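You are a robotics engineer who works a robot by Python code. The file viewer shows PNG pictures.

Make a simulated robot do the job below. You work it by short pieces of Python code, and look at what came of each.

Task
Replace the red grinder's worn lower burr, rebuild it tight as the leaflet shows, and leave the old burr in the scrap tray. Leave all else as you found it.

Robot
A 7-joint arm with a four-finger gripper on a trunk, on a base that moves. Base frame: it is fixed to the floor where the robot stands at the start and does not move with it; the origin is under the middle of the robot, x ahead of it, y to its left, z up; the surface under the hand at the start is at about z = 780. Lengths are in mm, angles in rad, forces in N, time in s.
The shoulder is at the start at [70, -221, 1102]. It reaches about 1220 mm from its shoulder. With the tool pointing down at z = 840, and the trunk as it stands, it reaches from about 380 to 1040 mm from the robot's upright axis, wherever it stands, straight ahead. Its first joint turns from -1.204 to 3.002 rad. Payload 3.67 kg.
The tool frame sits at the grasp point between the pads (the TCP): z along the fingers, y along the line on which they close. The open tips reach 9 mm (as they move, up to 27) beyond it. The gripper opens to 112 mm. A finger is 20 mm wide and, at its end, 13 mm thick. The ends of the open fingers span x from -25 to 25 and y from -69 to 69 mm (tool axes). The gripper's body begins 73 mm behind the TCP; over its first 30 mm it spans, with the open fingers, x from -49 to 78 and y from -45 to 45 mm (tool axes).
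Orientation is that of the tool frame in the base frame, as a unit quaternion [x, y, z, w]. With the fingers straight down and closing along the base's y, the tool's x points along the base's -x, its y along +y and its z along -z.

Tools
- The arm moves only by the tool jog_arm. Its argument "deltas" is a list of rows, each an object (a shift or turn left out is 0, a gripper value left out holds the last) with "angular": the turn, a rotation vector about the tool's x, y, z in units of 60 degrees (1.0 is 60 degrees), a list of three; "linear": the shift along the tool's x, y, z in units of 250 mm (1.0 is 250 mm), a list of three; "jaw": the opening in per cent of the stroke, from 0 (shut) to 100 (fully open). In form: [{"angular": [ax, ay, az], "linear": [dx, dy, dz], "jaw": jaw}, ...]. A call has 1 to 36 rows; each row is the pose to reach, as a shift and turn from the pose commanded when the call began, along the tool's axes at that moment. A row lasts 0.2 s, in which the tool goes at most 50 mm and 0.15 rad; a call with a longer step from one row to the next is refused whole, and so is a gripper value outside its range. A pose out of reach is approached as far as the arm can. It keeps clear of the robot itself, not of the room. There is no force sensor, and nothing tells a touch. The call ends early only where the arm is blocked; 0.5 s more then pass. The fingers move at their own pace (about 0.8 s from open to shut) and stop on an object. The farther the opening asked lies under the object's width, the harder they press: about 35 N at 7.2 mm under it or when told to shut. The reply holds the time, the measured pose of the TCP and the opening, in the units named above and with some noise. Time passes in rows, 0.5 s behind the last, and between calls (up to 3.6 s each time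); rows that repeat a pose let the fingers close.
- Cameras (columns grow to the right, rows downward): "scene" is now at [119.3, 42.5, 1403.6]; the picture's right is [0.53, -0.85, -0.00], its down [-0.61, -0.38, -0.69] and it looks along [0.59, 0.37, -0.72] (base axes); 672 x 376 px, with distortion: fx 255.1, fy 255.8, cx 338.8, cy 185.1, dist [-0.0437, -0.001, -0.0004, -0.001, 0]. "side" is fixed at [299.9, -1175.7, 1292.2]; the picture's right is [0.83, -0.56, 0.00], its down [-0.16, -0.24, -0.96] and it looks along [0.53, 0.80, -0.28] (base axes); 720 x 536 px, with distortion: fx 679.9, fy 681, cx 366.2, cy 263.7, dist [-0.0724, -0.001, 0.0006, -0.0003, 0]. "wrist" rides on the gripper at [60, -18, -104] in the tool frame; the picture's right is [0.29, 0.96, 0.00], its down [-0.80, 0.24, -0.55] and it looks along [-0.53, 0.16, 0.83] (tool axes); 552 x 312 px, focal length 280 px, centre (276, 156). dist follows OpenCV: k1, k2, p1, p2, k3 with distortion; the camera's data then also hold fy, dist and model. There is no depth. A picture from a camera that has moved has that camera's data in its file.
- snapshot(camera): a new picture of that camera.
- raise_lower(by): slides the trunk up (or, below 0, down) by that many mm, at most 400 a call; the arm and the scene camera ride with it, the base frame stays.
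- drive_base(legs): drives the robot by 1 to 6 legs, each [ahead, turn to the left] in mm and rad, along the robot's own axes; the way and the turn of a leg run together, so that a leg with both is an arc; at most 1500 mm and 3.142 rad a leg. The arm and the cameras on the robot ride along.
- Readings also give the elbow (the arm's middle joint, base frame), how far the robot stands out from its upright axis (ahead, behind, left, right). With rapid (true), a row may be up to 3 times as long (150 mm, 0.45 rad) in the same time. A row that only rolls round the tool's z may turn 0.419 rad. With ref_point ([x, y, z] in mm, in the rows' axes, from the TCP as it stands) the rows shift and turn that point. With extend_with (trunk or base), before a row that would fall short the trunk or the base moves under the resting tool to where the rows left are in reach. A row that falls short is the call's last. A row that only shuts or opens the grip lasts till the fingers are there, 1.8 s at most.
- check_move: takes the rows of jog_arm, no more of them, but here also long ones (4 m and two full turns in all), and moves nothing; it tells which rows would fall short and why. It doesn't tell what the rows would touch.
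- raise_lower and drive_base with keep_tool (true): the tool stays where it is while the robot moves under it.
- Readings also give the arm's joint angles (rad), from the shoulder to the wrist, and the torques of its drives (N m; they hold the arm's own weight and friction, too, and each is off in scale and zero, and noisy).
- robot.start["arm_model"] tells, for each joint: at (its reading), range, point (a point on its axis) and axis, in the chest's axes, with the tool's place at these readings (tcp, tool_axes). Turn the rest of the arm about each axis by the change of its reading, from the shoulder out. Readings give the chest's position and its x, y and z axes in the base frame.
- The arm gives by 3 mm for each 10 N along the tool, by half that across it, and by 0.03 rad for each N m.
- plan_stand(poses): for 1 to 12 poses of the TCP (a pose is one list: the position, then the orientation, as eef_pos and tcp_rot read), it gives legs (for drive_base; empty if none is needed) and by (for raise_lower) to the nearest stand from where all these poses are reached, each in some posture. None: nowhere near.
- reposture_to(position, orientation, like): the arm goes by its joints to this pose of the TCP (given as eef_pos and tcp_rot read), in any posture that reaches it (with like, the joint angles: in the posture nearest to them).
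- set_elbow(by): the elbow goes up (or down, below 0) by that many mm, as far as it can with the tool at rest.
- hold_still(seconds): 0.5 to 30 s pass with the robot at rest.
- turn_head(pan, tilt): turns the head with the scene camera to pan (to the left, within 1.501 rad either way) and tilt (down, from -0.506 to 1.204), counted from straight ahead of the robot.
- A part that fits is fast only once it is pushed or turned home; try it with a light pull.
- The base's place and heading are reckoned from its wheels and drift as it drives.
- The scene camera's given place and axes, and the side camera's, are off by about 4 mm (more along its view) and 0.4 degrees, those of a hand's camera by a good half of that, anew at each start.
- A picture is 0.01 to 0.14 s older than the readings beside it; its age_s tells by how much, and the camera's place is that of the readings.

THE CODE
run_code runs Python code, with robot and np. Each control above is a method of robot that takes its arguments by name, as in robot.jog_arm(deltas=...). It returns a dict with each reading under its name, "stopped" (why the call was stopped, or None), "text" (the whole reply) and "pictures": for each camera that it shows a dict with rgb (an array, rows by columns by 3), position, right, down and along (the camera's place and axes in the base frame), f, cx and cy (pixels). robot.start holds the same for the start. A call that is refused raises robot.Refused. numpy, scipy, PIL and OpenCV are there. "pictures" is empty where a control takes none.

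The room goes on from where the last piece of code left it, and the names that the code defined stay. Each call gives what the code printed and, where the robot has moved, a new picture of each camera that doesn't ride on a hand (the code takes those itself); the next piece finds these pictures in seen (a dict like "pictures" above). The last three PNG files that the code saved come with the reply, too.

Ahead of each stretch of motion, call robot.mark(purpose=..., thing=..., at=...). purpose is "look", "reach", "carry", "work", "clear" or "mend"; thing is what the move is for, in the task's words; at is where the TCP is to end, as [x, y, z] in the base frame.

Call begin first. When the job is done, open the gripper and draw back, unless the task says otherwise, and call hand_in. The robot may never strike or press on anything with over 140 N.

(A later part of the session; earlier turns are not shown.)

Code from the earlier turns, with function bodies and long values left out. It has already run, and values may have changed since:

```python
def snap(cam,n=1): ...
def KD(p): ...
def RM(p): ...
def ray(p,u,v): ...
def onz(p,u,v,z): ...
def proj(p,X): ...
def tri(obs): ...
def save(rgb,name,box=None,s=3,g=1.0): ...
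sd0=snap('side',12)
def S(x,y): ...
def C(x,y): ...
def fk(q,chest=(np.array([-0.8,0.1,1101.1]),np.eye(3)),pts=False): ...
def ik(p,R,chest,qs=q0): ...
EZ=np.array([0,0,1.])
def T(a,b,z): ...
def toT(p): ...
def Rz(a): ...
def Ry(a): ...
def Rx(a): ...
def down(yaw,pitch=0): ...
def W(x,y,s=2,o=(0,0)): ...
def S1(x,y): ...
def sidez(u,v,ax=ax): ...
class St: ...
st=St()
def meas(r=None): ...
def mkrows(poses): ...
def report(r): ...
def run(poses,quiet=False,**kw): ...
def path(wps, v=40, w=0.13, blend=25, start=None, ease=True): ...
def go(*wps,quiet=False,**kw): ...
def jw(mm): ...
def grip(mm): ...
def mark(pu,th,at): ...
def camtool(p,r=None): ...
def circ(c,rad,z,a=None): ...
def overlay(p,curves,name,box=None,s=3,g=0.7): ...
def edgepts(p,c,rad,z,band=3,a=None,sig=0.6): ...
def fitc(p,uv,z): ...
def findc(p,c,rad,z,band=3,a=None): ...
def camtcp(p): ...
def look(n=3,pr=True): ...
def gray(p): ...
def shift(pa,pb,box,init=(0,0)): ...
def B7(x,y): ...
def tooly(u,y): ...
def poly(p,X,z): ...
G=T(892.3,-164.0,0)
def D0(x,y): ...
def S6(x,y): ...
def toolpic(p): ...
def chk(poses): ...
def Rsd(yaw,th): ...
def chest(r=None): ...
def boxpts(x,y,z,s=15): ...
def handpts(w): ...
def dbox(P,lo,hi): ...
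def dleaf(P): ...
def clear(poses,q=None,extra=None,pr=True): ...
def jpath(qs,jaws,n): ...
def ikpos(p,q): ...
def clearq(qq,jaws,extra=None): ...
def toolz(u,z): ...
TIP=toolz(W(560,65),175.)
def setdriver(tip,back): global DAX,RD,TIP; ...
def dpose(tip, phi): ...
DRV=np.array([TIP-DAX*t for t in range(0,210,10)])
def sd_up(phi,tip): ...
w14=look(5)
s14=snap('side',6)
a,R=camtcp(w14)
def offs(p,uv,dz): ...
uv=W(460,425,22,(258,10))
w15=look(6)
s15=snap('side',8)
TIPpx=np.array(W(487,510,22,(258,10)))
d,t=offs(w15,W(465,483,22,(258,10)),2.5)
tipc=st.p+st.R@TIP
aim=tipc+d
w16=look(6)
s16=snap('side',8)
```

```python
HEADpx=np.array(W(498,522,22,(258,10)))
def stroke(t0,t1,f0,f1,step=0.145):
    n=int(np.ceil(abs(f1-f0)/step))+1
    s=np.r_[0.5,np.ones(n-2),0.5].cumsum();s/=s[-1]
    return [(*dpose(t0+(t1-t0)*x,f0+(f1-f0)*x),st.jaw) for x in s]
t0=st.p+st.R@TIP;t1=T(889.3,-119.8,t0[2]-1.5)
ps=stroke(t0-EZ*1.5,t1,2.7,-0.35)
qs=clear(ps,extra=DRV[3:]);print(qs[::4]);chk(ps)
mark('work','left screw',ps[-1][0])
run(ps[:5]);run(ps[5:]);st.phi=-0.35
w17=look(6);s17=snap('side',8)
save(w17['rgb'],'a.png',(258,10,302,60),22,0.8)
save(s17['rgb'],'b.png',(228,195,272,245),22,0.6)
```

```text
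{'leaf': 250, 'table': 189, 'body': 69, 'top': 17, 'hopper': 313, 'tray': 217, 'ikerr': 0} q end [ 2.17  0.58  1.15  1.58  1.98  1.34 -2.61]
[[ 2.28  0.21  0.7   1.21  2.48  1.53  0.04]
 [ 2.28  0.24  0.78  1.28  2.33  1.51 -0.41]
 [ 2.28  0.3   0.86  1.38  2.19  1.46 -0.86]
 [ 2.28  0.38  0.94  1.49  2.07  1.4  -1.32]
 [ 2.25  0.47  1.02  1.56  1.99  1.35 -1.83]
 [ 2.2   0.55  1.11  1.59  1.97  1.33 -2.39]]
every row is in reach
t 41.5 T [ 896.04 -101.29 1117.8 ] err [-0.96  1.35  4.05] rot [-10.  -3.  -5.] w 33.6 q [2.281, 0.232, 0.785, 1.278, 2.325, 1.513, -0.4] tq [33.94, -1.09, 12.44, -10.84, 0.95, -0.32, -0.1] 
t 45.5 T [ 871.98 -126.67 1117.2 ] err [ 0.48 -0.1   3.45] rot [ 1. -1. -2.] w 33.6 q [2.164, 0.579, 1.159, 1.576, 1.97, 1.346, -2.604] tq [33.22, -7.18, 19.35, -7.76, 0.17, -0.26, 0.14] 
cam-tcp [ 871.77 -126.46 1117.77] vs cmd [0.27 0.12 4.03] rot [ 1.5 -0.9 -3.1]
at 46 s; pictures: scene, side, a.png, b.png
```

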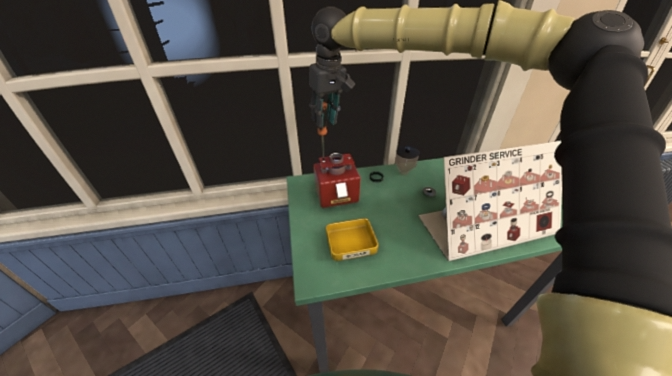

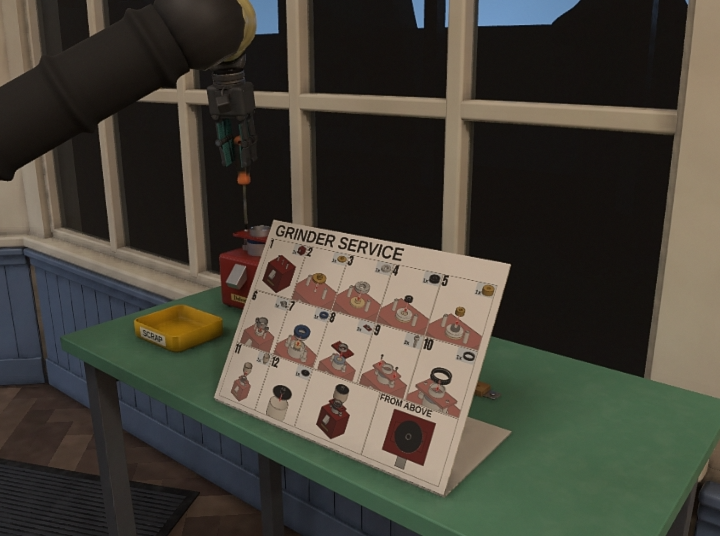

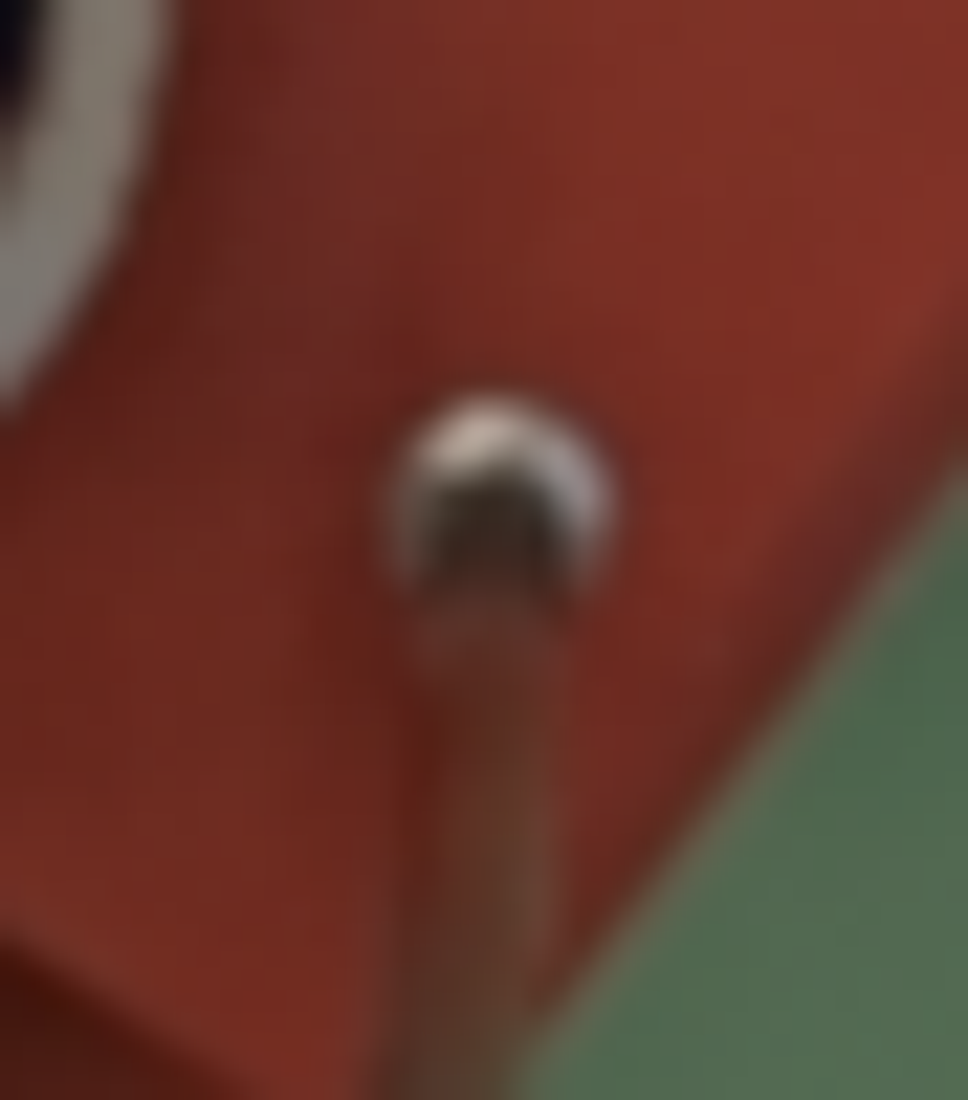

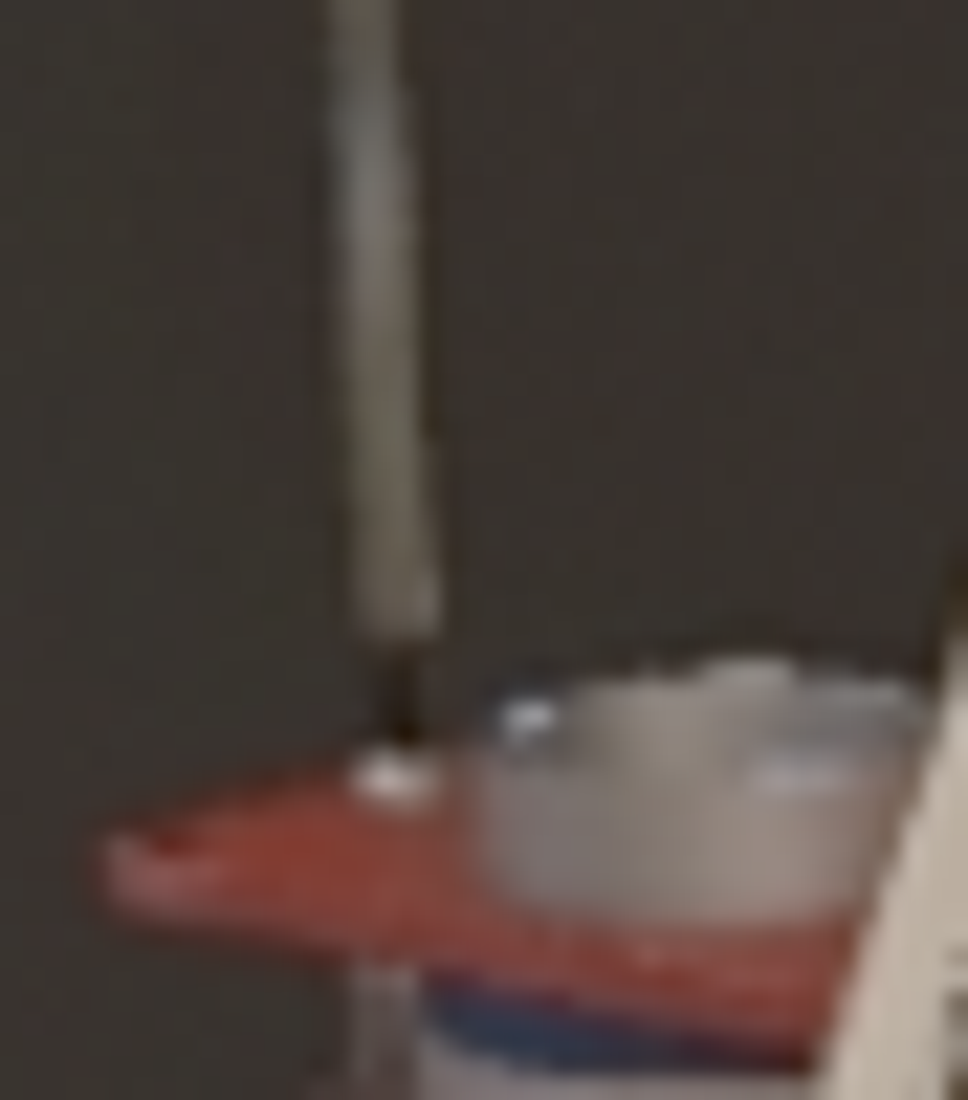

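```python
for n,b in dict(head=(242,229,250,234),plate=(230,231,241,240),neck=(252,224,268,238),body=(217,252,250,300),blacktip=(243,220,250,227),collar=(235,176,253,188)).items(): print(n,shift(s16,s17,b)*2.1)
def rollback(tip,f0,ang,lift=16):
    p,R=dpose(tip+EZ*lift,f0);n=int(np.ceil(abs(ang)/0.41))
    return [(*dpose(tip+EZ*z,f0),st.jaw) for z in (5,lift)]+[(p,R@Rz(ang*i/n),st.jaw) for i in range(1,n+1)]
tp=st.p+st.R@TIP+EZ*4
ps=rollback(tp,-0.35,2*np.pi)
qs=clear(ps,extra=DRV);print(qs[::3]);chk(ps)
print([toT(p+R@TIP).round().tolist() for p,R,j in ps])
ps2=stroke(tp,tp,-0.35+2*np.pi,-0.35);q2=clear(ps2,q=qs[-1],extra=DRV[3:]);print(q2[::5])
print(st.r['text'])
```

```text
head [-0.07 -0.32]
plate [-0.13 -0.12]
neck [ 0.22 -0.04]
body [-0.02 -0.02]
blacktip [0.27 0.27]
collar [1.04 1.01]
{'leaf': 253, 'table': 168, 'body': 48, 'top': -4, 'hopper': 302, 'tray': 203, 'ikerr': np.float64(35.5)} q end [2.6  0.15 0.32 1.55 2.86 0.94 3.  ]
[[ 2.17  0.58  1.16  1.57  1.98  1.36 -2.61]
 [ 2.24  0.55  1.07  1.56  2.05  1.31 -1.86]
 [ 2.35  0.49  0.89  1.56  2.19  1.2  -0.75]
 [ 2.47  0.37  0.67  1.56  2.4   1.08  0.31]
 [ 2.58  0.21  0.42  1.56  2.71  0.96  1.28]
 [ 2.61  0.12  0.32  1.56  2.86  0.93  2.35]]
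every row is in reach
[[889.0, -120.0, 947.0], [889.0, -120.0, 958.0], [888.0, -114.0, 958.0], [888.0, -109.0, 958.0], [891.0, -104.0, 959.0], [896.0, -100.0, 960.0], [901.0, -99.0, 961.0], [906.0, -100.0, 962.0], [911.0, -103.0, 963.0], [915.0, -107.0, 963.0], [916.0, -112.0, 963.0], [916.0, -118.0, 962.0], [913.0, -123.0, 962.0], [909.0, -126.0, 961.0], [903.0, -128.0, 960.0], [898.0, -127.0, 959.0], [893.0, -124.0, 958.0], [889.0, -120.0, 958.0]]
{'leaf': 222, 'table': 193, 'body': 73, 'top': 21, 'hopper': 314, 'tray': 220, 'ikerr': np.float64(15.0)} q end [ 2.06  0.61  1.32  1.58  1.87  1.44 -2.57]
[[ 2.59  0.14  0.32  1.57  2.86  0.91  3.  ]
 [ 2.48  0.3   0.5   1.49  2.72  1.06  2.42]
 [ 2.35  0.36  0.67  1.35  2.62  1.29  1.77]
 [ 2.24  0.34  0.81  1.23  2.5   1.49  1.12]
 [ 2.18  0.31  0.91  1.18  2.36  1.62  0.48]
 [ 2.17  0.31  0.99  1.24  2.19  1.64 -0.14]
 [ 2.17  0.36  1.07  1.37  2.03  1.59 -0.74]
 [ 2.15  0.46  1.16  1.5   1.91  1.52 -1.36]
 [ 2.11  0.56  1.25  1.58  1.86  1.46 -2.05]]
time_s: 45.5
eef_pos: [869.2, 144.5, 1117.2]
tcp_rot: [-0.321, 0.942, 0.036, 0.088]
gripper_width: 33.6
joint angles: [2.164, 0.579, 1.159, 1.576, 1.97, 1.346, -2.604]
joint torques: [33.22, -7.18, 19.35, -7.76, 0.17, -0.26, 0.14]
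elbow: [624.5, -313.8, 1345.1]
joints allow a turn about the tool's z of: [6.109, -0.349]
trunk travel left (down, up): [-550.0, 290.0]
robot x, y, heading: [48.1, 7.0, 0.306]
stands out: [861.0, 280.0, 300.0, 574.0]
chest position: [50.6, 7.1, 1101.9]
chest axes: [[0.9548, 0.2973, 0.0003], [-0.2973, 0.9548, 0.0003], [-0.0002, -0.0004, 1.0]]
head pan, tilt: [-0.201, 0.682]
at 46 s; pictures: scene, side
```

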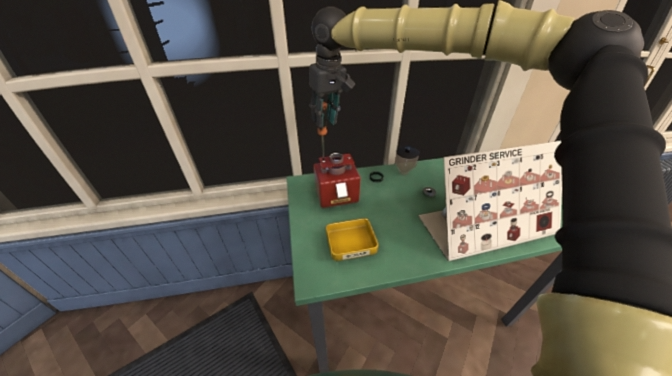

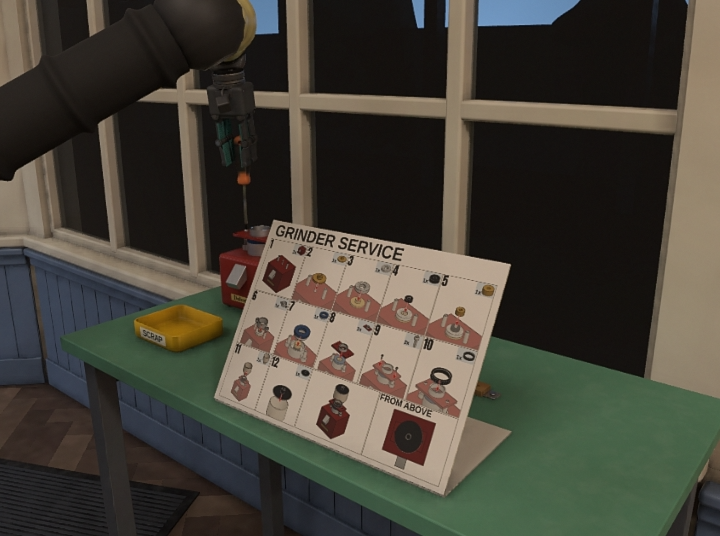

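```python
def headfind(p,guess=None,win=7,rad=4.9):
    guess=HEADpx if guess is None else guess
    im=p['rgb'];f=(im[...,1]+im[...,2])/2-0.36*im[...,0];f=np.clip(f,-5,28)
    x0,y0=int(guess[0]),int(guess[1]);yy,xx=np.mgrid[y0-16:y0+17,x0-16:x0+17];F=f[yy,xx]
    sx=TIPpx[0]-(yy-TIPpx[1])*0.085
    ok=~((abs(xx-sx)<4.0)&(yy>TIPpx[1]-3.0))
    best=[]
    for cx in np.arange(guess[0]-win,guess[0]+win,0.2):
        for cy in np.arange(guess[1]-win,guess[1]+win,0.2):
            rr=np.hypot(xx-cx,yy-cy);wi=np.exp(-((rr-(rad-1.1))/0.8)**2)*ok;wo=np.exp(-((rr-(rad+1.1))/0.8)**2)*ok
            if wi.sum()<8: continue
            best.append(((F*wi).sum()/wi.sum()-(F*wo).sum()/wo.sum(),cx,cy))
    b=max(best);return np.array(b[1:]),b[0]
for w_,u in ((w14,(460,425)),(w15,(465,483)),(w16,(498,522)),(w17,(497,515))):
    print(headfind(w_),W(*u,22,(258,10)))
ps=stroke(st.p+st.R@TIP,st.p+st.R@TIP,-0.35,-0.55)+rollback(tp,-0.55,2*np.pi,9)
chk(ps)
```

```text
(array([278.14,  29.03]), np.float64(21.151268012503937)) (278.40909090909093, 28.818181818181817)
(array([278.34,  31.23]), np.float64(20.029778754363978)) (278.6363636363636, 31.454545454545453)
(array([280.34,  33.23]), np.float64(16.47278490465676)) (280.1363636363636, 33.22727272727273)
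(array([280.34,  32.23]), np.float64(27.794090772860738)) (280.09090909090907, 32.90909090909091)
every row is in reach
at 46 s; pictures: scene, side
```

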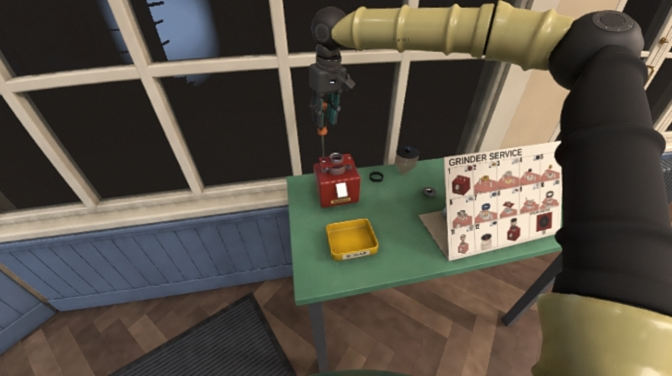

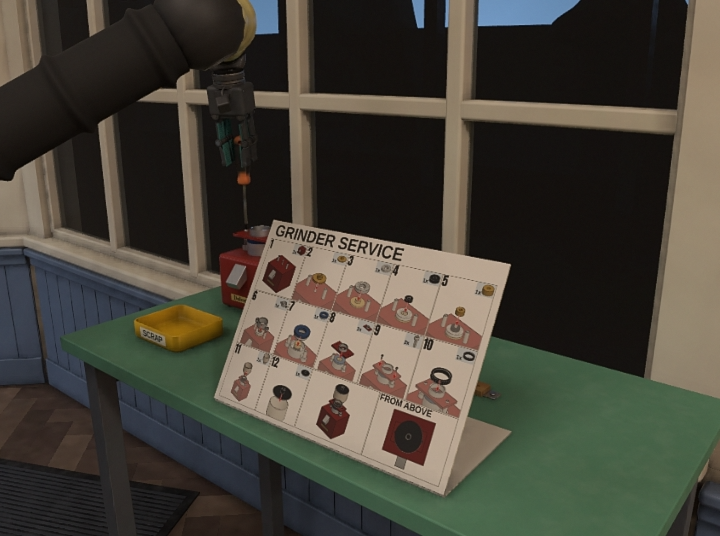

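```python
HEADpx=np.array([280.3,32.9]);HP=toolz(HEADpx,174.2)
print(toT(st.p+st.R@TIP))
tp=st.p+st.R@TIP;ZE=941.6;tp[2]=ZE
mark('work','left screw',dpose(tp,-0.55)[0])
ps=stroke(st.p+st.R@TIP,st.p+st.R@TIP,-0.35,-0.55)+rollback(tp,-0.55,2*np.pi,8)
run(ps);st.phi=-0.55+2*np.pi
def headoff(p,ZE,guess=None):
    a,R=camtcp(p);tz=(st.p+st.R@TIP)[2]-0.5;dz=tz-ZE
    hp=a+R@HP
    if guess is None: guess=proj(p,hp-EZ*dz)
    uv,sc=headfind(p,guess,5);s=onz(p,*uv,hp[2]-dz);d=s-hp;d[2]=0
    print('head px',uv,round(sc,1),'dz',round(dz,1),'off',toT(d));return d
w18=look(5);s18=snap('side',8)
d=headoff(w18,ZE)
print('head',shift(s14,s18,(242,229,250,234))*2.1)
save(w18['rgb'],'a.png',(258,10,302,60),22,0.8)
save(s18['rgb'],'b.png',(228,195,272,245),22,0.6)
```

```text
[ 889.3  -119.8   937.68]
t 50.3 T [ 874.57 -129.39 1126.2 ] err [1.37 0.59 0.53] rot [-2. -1. -1.] w 33.6 q [2.592, 0.148, 0.333, 1.557, 2.866, 0.932, 2.923] tq [33.92, -0.79, 7.43, -17.93, 0.31, -0.34, 0.0] 
cam-tcp [ 872.18 -129.34 1126.4 ] vs cmd [-1.02  0.64  0.73] rot [-3.  -0.4 -1.1]
head px [280.18  29.68] 27.5 dz 7.5 off [ 0.18 -0.35  0.  ]
head [-0.2 -0.2]
at 50 s; pictures: scene, side, a.png, b.png
```

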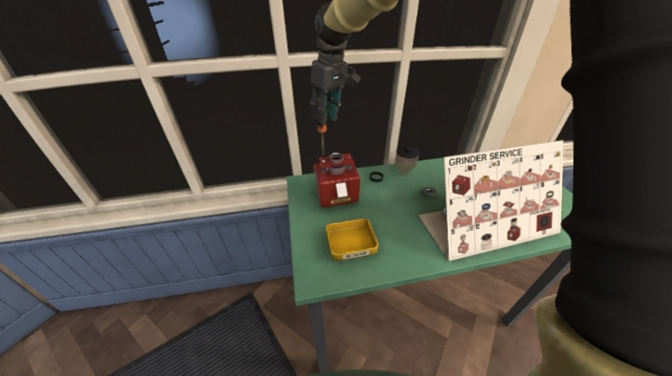

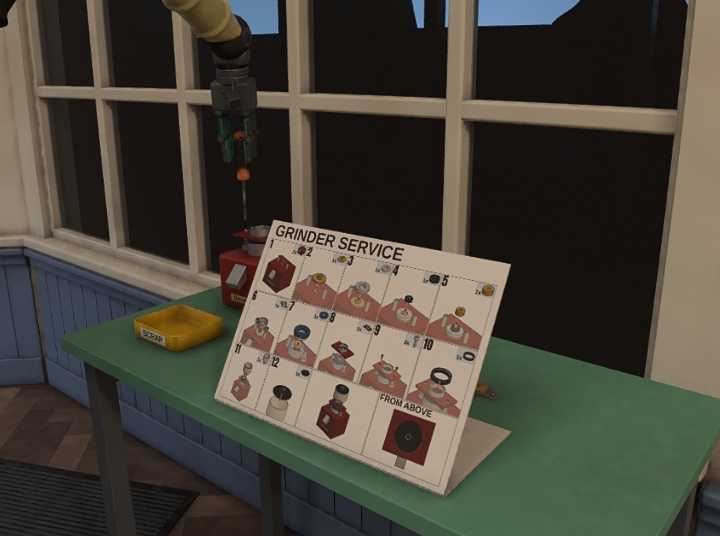

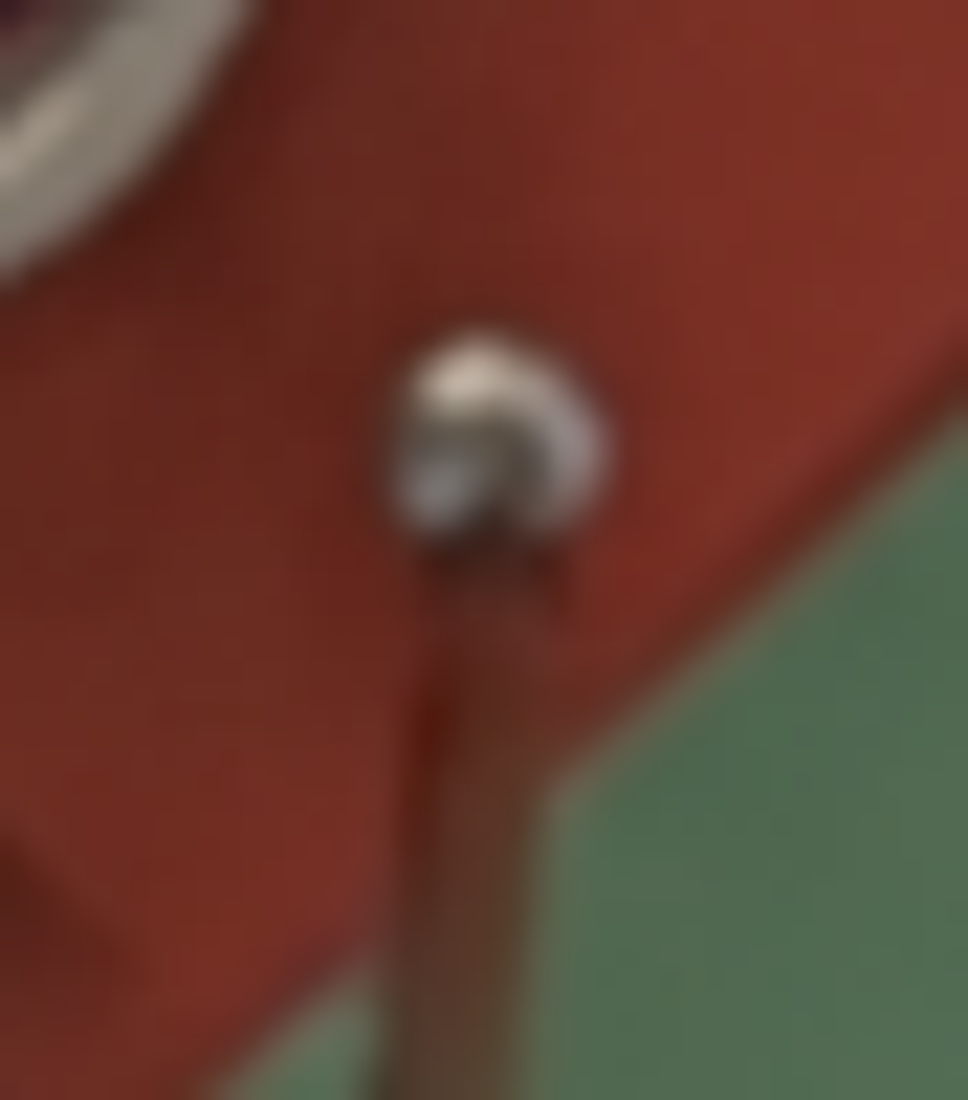

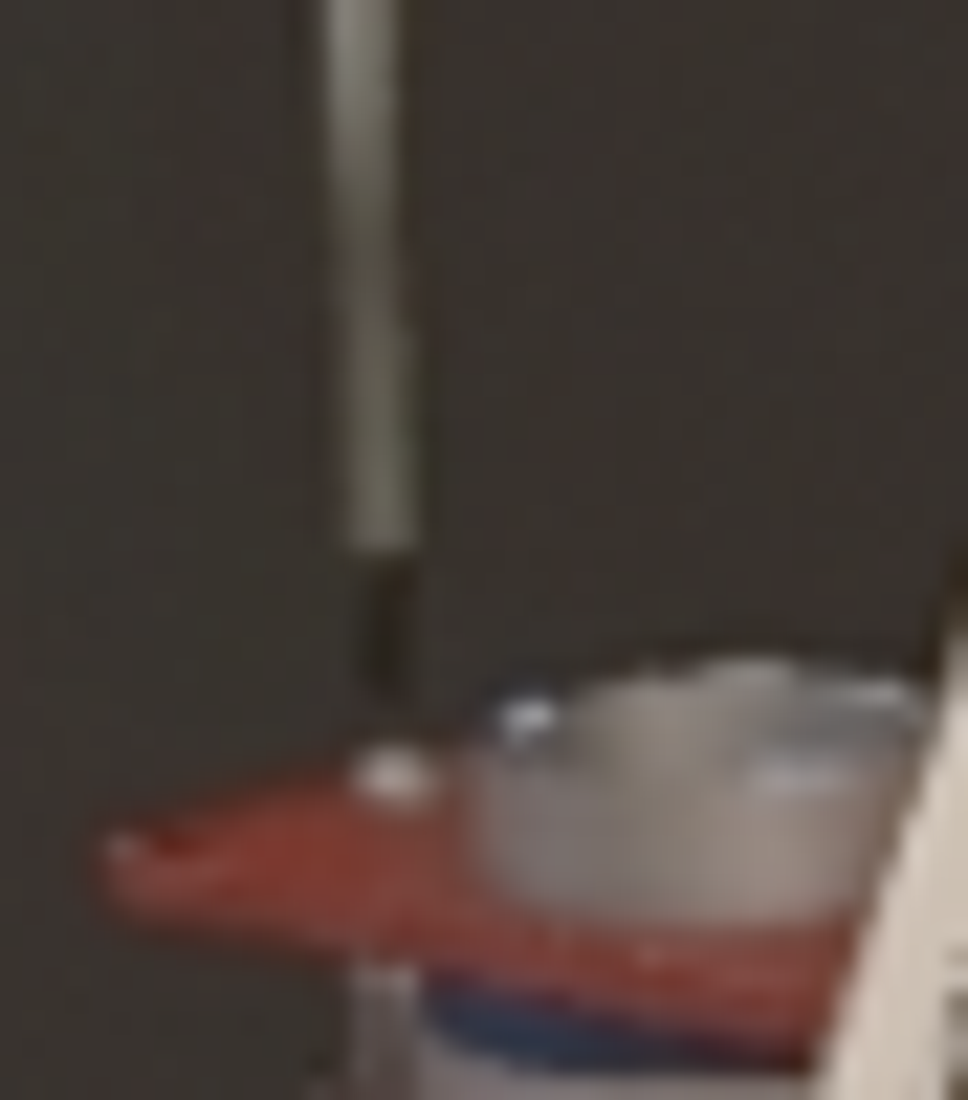

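```python
PHI_LO=-0.55;PHI_HI=PHI_LO+2*np.pi
def engage(t,ZE,phi,pre=3.8):
    return [(*dpose(np.r_[t[:2],z],phi),st.jaw) for z in (ZE+3.5,ZE,ZE-pre)]
t=st.p+st.R@TIP+d*0.7
tb=np.r_[t[:2],ZE-3.8]
mark('work','left screw',dpose(tb,PHI_LO)[0])
ps=engage(t,ZE,PHI_HI)+stroke(tb,tb+EZ*0.7,PHI_HI,PHI_LO)
run(ps[:24]);w19=look(3);print(headfind(w19));run(ps[24:]);st.phi=PHI_LO
w20=look(5);s20=snap('side',8);print(headfind(w20))
print('head',shift(s17,s20,(242,229,250,234))*2.1,'collar',shift(s17,s20,(235,176,253,188))*2.1)
save(np.concatenate([w19['rgb'][10:60,258:302],w20['rgb'][10:60,258:302]],1),'a.png',None,13,0.8)
save(np.concatenate([s17['rgb'][205:245,228:272],s20['rgb'][205:245,228:272]],1),'b.png',None,14,0.6)
```

```text
t 55.4 T [ 906.46 -113.01 1116.6 ] err [-0.86  0.51  2.4 ] rot [-0. -2. -3.] w 33.6 q [2.131, 0.332, 1.025, 1.187, 2.239, 1.669, 0.342] tq [35.29, -2.66, 14.47, -8.41, 0.43, -0.08, 0.03] 
cam-tcp [ 910.54 -114.5  1117.19] vs cmd [ 3.22 -0.98  3.  ] rot [ 2.3 -0.7 -0.9]
(array([280.3,  33.3]), np.float64(9.500004792047053))
t 60.5 T [ 873.49 -129.15 1118.  ] err [0.17 1.07 3.43] rot [ 2. -2. -1.] w 33.6 q [2.005, 0.63, 1.391, 1.567, 1.859, 1.47, -2.775] tq [33.29, -5.84, 19.77, -5.85, 0.08, -0.12, -0.05] 
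cam-tcp [ 873.38 -128.99 1117.35] vs cmd [0.05 1.23 2.78] rot [ 1.5 -3.8 -3.4]
(array([280.7,  32.3]), np.float64(28.05696744925152))
head [-0.09 -0.34] collar [-0.03 -0.83]
at 61 s; pictures: scene, side, a.png, b.png
```

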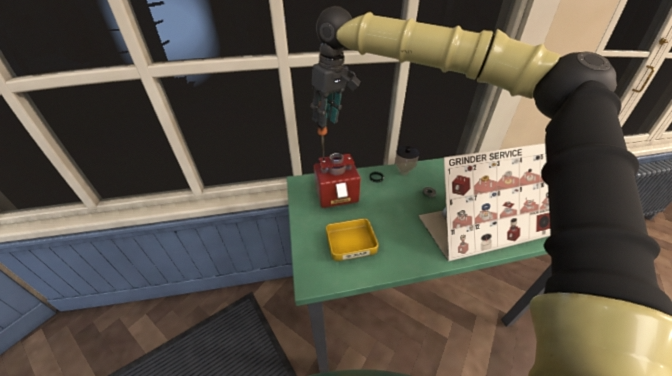

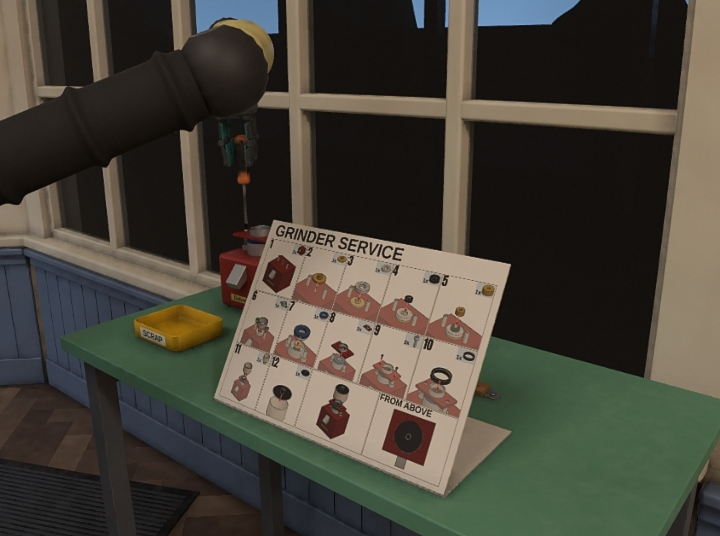

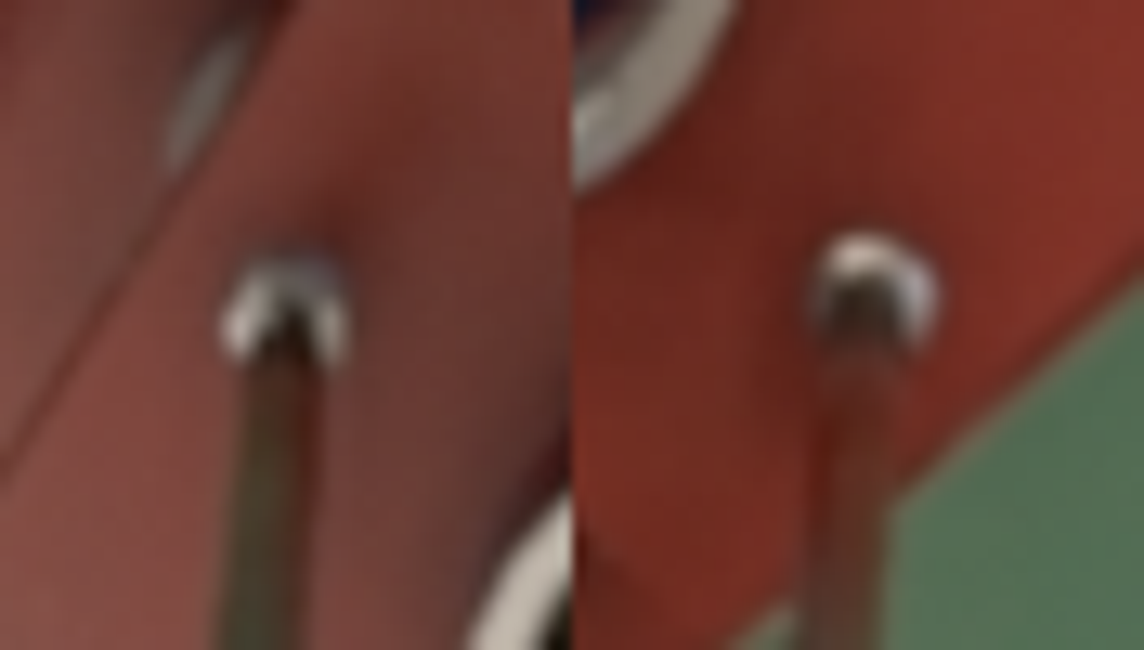

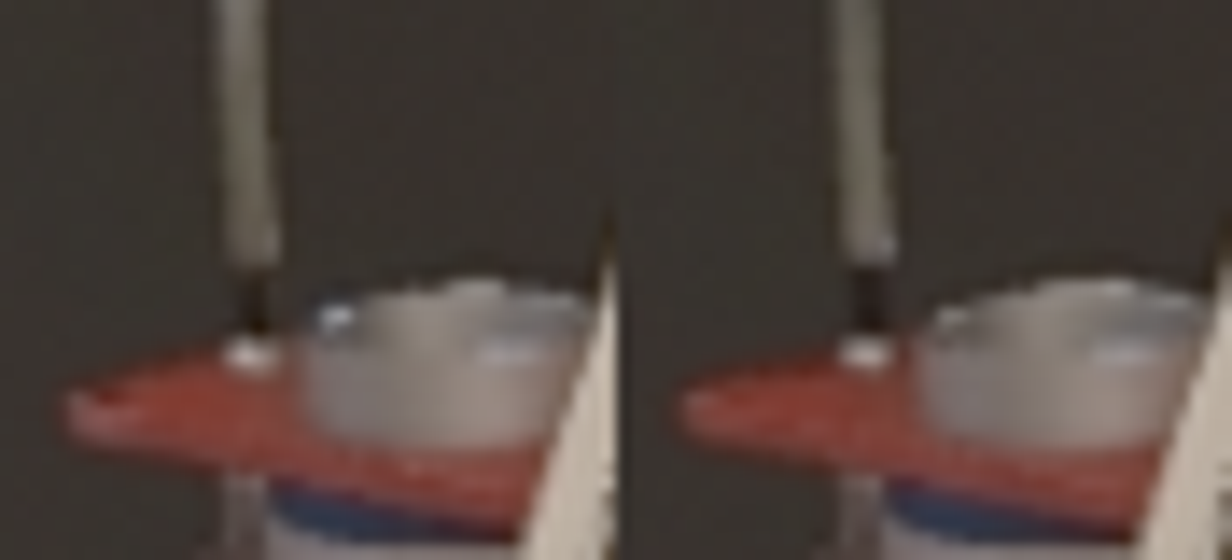

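```python
LOG=[]
def cycle(name,sgn,rise,pre=3.8,lift=8,ref=None):
    # sgn -1 unscrews, +1 tightens; starts and ends pressed into the head
    global ZE
    f0,f1=(PHI_HI,PHI_LO) if sgn<0 else (PHI_LO,PHI_HI)
    tp=st.p+st.R@TIP;tp[2]=ZE
    mark('work',name,dpose(tp,f1)[0])
    run(rollback(tp,f1,-sgn*2*np.pi,lift),quiet=True);st.phi=f0
    wa=look(3,False);sa=snap('side',6);d=headoff(wa,ZE)
    if np.linalg.norm(d)>3.5: raise RuntimeError('head not where expected')
    t=st.p+st.R@TIP+(d*0.7 if np.linalg.norm(d)>0.6 else 0);tb=np.r_[t[:2],ZE-pre]
    ps=engage(t,ZE,f0,pre)+stroke(tb,tb+EZ*rise,f0,f1)
    run(ps);st.phi=f1;ZE+=rise
    wb=look(3,False);sb=snap('side',8);print('engaged px',headfind(wb),'tip z',(meas()[0]+meas()[1]@TIP)[2].round(1),(camtcp(wb)[0]+camtcp(wb)[1]@TIP)[2].round(1))
    if ref is not None: print('collar',shift(ref,sb,(235,170,253,188))*2.1)
    LOG.append((wa,sa,wb,sb));return wa,sa,wb,sb
ZE=942.4
for i in range(2): o=cycle('left screw',-1,0.75,ref=s20)
save(np.concatenate([x[0]['rgb'][10:60,258:302] for x in LOG[-2:]],1),'a.png',None,13,0.8)
save(np.concatenate([s18['rgb'][205:245,228:272]]+[x[1]['rgb'][205:245,228:272] for x in LOG[-2:]],1),'b.png',None,10,0.6)
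```

```text
head px [281.18  29.07] 27.8 dz 7.5 off [-0.88 -0.16  0.  ]
t 72.5 T [ 878.87 -101.79 1117.9 ] err [-0.94  1.58  2.68] rot [-4. -6. -3.] w 33.6 q [2.122, 0.438, 1.194, 1.466, 1.892, 1.587, -1.133] tq [34.48, -3.59, 17.35, -7.28, 0.42, -0.18, -0.04] 
t 75.3 T [ 872.96 -129.19 1119.4 ] err [0.25 1.15 3.98] rot [ 2. -6.  1.] w 33.6 q [2.009, 0.63, 1.389, 1.567, 1.862, 1.47, -2.777] tq [33.25, -7.38, 20.59, -5.32, 0.45, -0.24, -0.01] 
engaged px (array([280.5,  32.9]), np.float64(26.278825464057377)) tip z 943.5 941.4
collar [-0.24 -0.53]
head px [277.96  28.05] 25.9 dz 7.5 off [ 0.77 -2.8   0.  ]
t 87.1 T [ 879.78 -103.87 1120.4 ] err [-0.56  1.46  4.43] rot [ 3. -6.  0.] w 33.1 q [2.122, 0.445, 1.196, 1.466, 1.894, 1.583, -1.138] tq [34.51, -4.49, 17.21, -8.05, -0.07, -0.06, 0.01] 
t 89.7 T [ 872.22 -131.16 1118.8 ] err [-1.02  1.13  2.63] rot [11. -9. -4.] w 33.1 q [2.009, 0.637, 1.391, 1.573, 1.862, 1.461, -2.773] tq [32.22, -5.6, 18.14, -5.4, -0.1, 0.49, -0.07] 
engaged px (array([280.9,  32.1]), np.float64(27.585145520004474)) tip z 943.0 942.6
collar [ 0.29 -1.15]
at 90 s; pictures: scene, side, a.png, b.png
```

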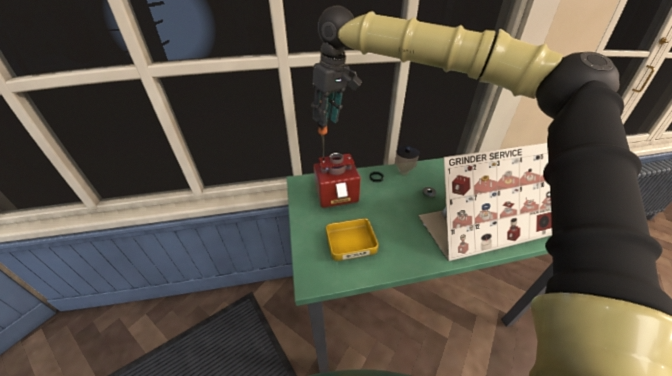

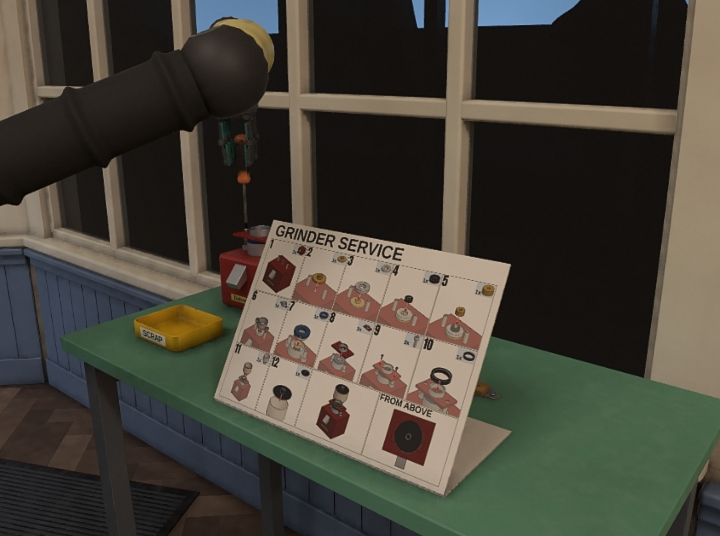

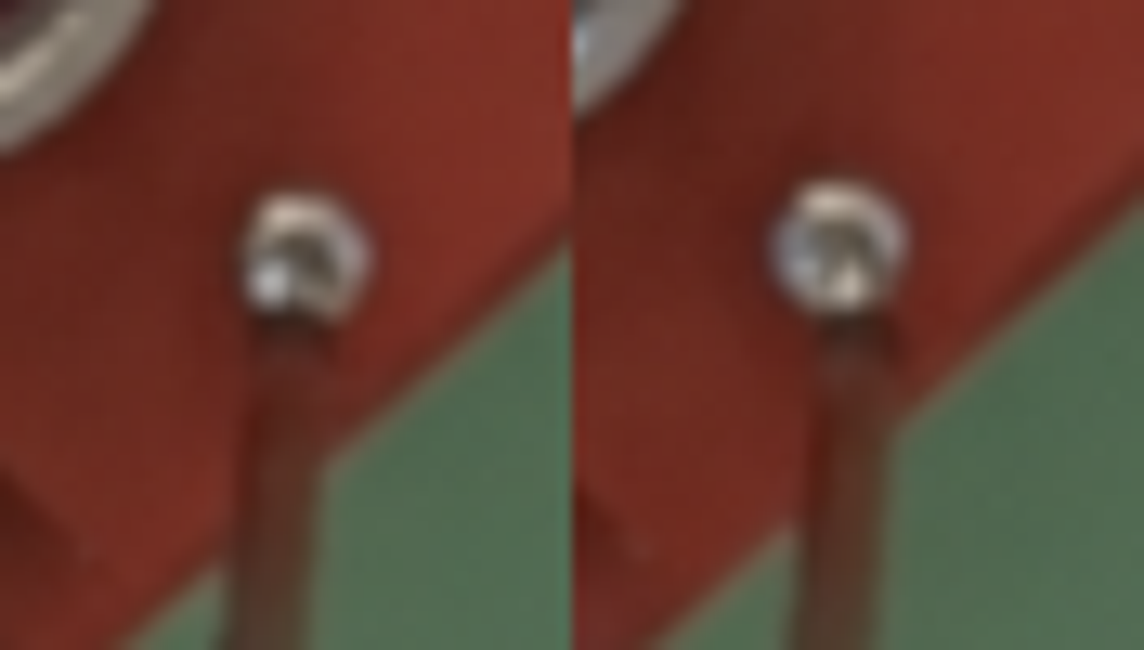

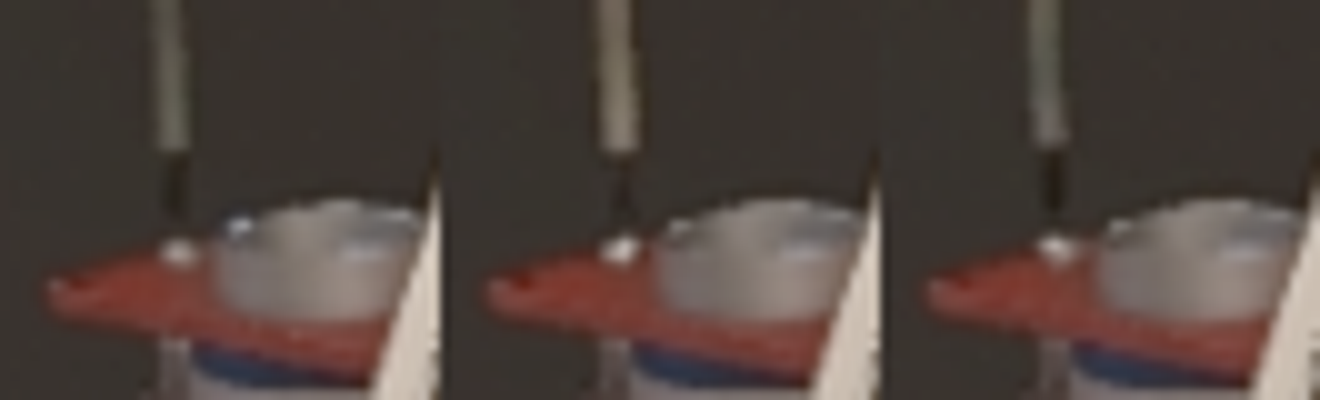

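```python
for nm,s_ in [('s18',s18),('L0a',LOG[0][1]),('L1a',LOG[1][1]),('L1b',LOG[1][3])]:
    print(nm,{n:(shift(s14,s_,b)*2.1).round(2).tolist() for n,b in dict(head=(242,228,250,234),plateL=(230,231,242,240),plateF=(250,238,266,245),neckT=(252,222,268,228),body=(217,252,250,300)).items()})
for nm,w_ in [('w17',w17),('w20',w20),('L0',LOG[0][2]),('L1',LOG[1][2])]:
    print(nm,'hole',shift(w18,w_,(255,165,282,186)),'collar',shift(w18,w_,(256,88,294,104)))
save(np.concatenate([LOG[0][2]['rgb'][:260,200:360],LOG[1][2]['rgb'][:260,200:360]],1),'a.png',None,4,0.7)
save(np.concatenate([s14['rgb'][215:255,228:272],LOG[1][3]['rgb'][215:255,228:272]],1),'b.png',None,15,0.6)
```

```text
s18 {'head': [-0.24, -0.13], 'plateL': [0.22, -0.14], 'plateF': [0.02, 0.07], 'neckT': [0.29, -0.27], 'body': [-0.01, -0.06]}
L0a {'head': [0.3, -0.96], 'plateL': [0.29, -0.13], 'plateF': [-0.04, 0.04], 'neckT': [1.66, -0.84], 'body': [0.02, -0.0]}
L1a {'head': [-0.52, -1.23], 'plateL': [0.09, -0.19], 'plateF': [-0.0, 0.03], 'neckT': [1.74, -0.81], 'body': [0.02, -0.02]}
L1b {'head': [-0.11, -1.16], 'plateL': [0.11, -0.27], 'plateF': [0.41, 0.15], 'neckT': [2.19, -1.03], 'body': [-0.02, -0.03]}
w17 hole [0.12 0.31] collar [0.02 0.18]
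w20 hole [0.25 0.02] collar [-0.07 -0.12]
L0 hole [ 0.62 -0.5 ] collar [-0.16 -0.2 ]
L1 hole [ 0.74 -0.35] collar [-0.03 -0.41]
at 90 s; pictures: a.png, b.png
```

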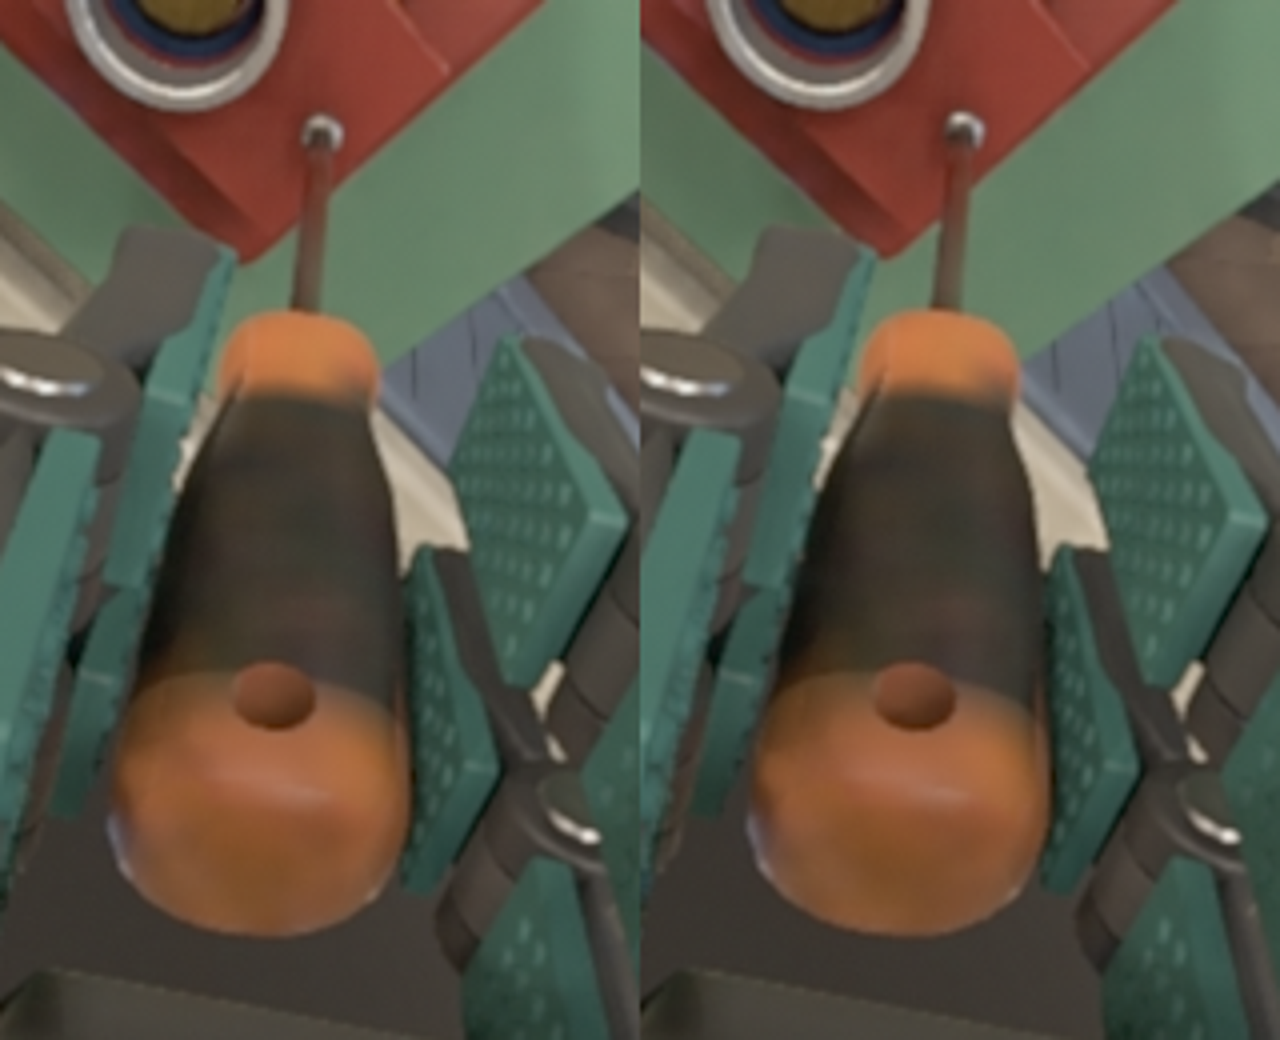

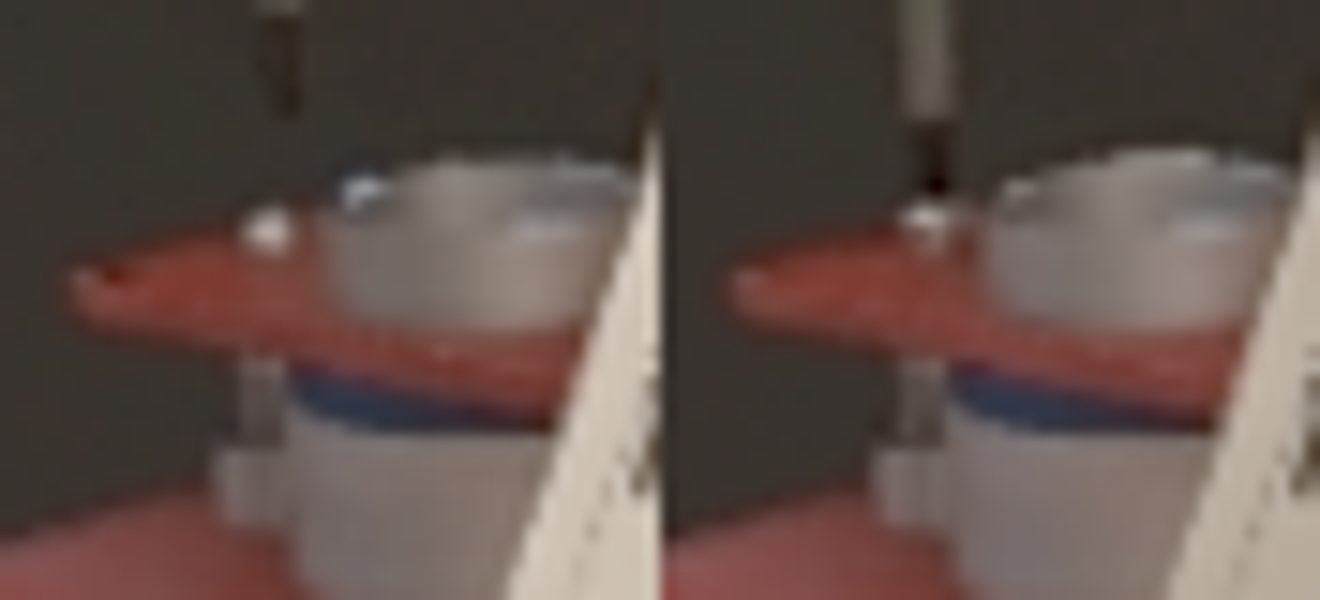

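```python
def cycle(name,A,sgn,rise,pre=3.8,lift=8,ref=None,box=(235,170,253,188)):
    global ZE
    f0,f1=(PHI_HI,PHI_LO) if sgn<0 else (PHI_LO,PHI_HI)
    tp=np.r_[A[:2],ZE]
    mark('work',name,dpose(tp,f1)[0])
    run(rollback(tp,f1,-sgn*2*np.pi,lift),quiet=True);st.phi=f0
    wa=look(3,False);sa=snap('side',6);d=headoff(wa,ZE)
    if np.linalg.norm(d)>4: raise RuntimeError('head not where expected')
    t=tp+(d*0.5 if np.linalg.norm(d)>0.8 else 0);tb=tp-EZ*pre
    ps=engage(t,ZE,f0,pre)+stroke(tb,tb+EZ*rise,f0,f1)
    run(ps[:36],quiet=True);run(ps[36:]);st.phi=f1;ZE+=rise
    wb=look(3,False);sb=snap('side',8);print('engaged px',headfind(wb),'tip z',(meas()[0]+meas()[1]@TIP)[2].round(1),(camtcp(wb)[0]+camtcp(wb)[1]@TIP)[2].round(1))
    if ref is not None: print('collar',shift(ref,sb,box)*2.1,'in hand',shift(w18,wb,(255,165,282,186)))
    LOG.append((wa,sa,wb,sb));return wa,sa,wb,sb
AL=T(889.4,-119.7,0);ZE=943.5
for i in range(2): o=cycle('left screw',AL,-1,0.65,ref=s20)
save(np.concatenate([x[0]['rgb'][10:60,258:302] for x in LOG[-2:]],1),'a.png',None,13,0.8)
save(np.concatenate([s18['rgb'][205:245,228:272]]+[x[1]['rgb'][205:245,228:272] for x in LOG[-2:]],1),'b.png',None,10,0.6)
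```

```text
head px [279.59  28.24] 26.3 dz 7.5 off [-0.26 -1.69  0.  ]
t 104.5 T [ 873.29 -130.77 1119.8 ] err [-0.01 -0.89  3.38] rot [ 2. -4. -1.] w 33.1 q [2.009, 0.628, 1.389, 1.566, 1.864, 1.47, -2.777] tq [33.67, -7.31, 20.01, -4.89, 0.01, -0.5, -0.03] 
engaged px (array([280.9,  31.9]), np.float64(26.255676632735916)) tip z 943.8 944.3
collar [-0.03 -2.17] in hand [ 1.   -0.82]
head px [282.53  30.03] 26.1 dz 7.5 off [-1.31  1.35  0.  ]
t 119.3 T [ 873.24 -128.97 1120.3 ] err [-0.06  0.91  3.23] rot [-2. -5.  0.] w 33.1 q [2.009, 0.627, 1.389, 1.564, 1.862, 1.473, -2.779] tq [33.23, -6.62, 18.12, -4.88, -0.15, -0.28, 0.02] 
engaged px (array([280.1,  32.7]), np.float64(26.536660490301873)) tip z 944.3 944.3
collar [-0.69 -2.71] in hand [ 1.4  -1.27]
at 119 s; pictures: scene, side, a.png, b.png
```

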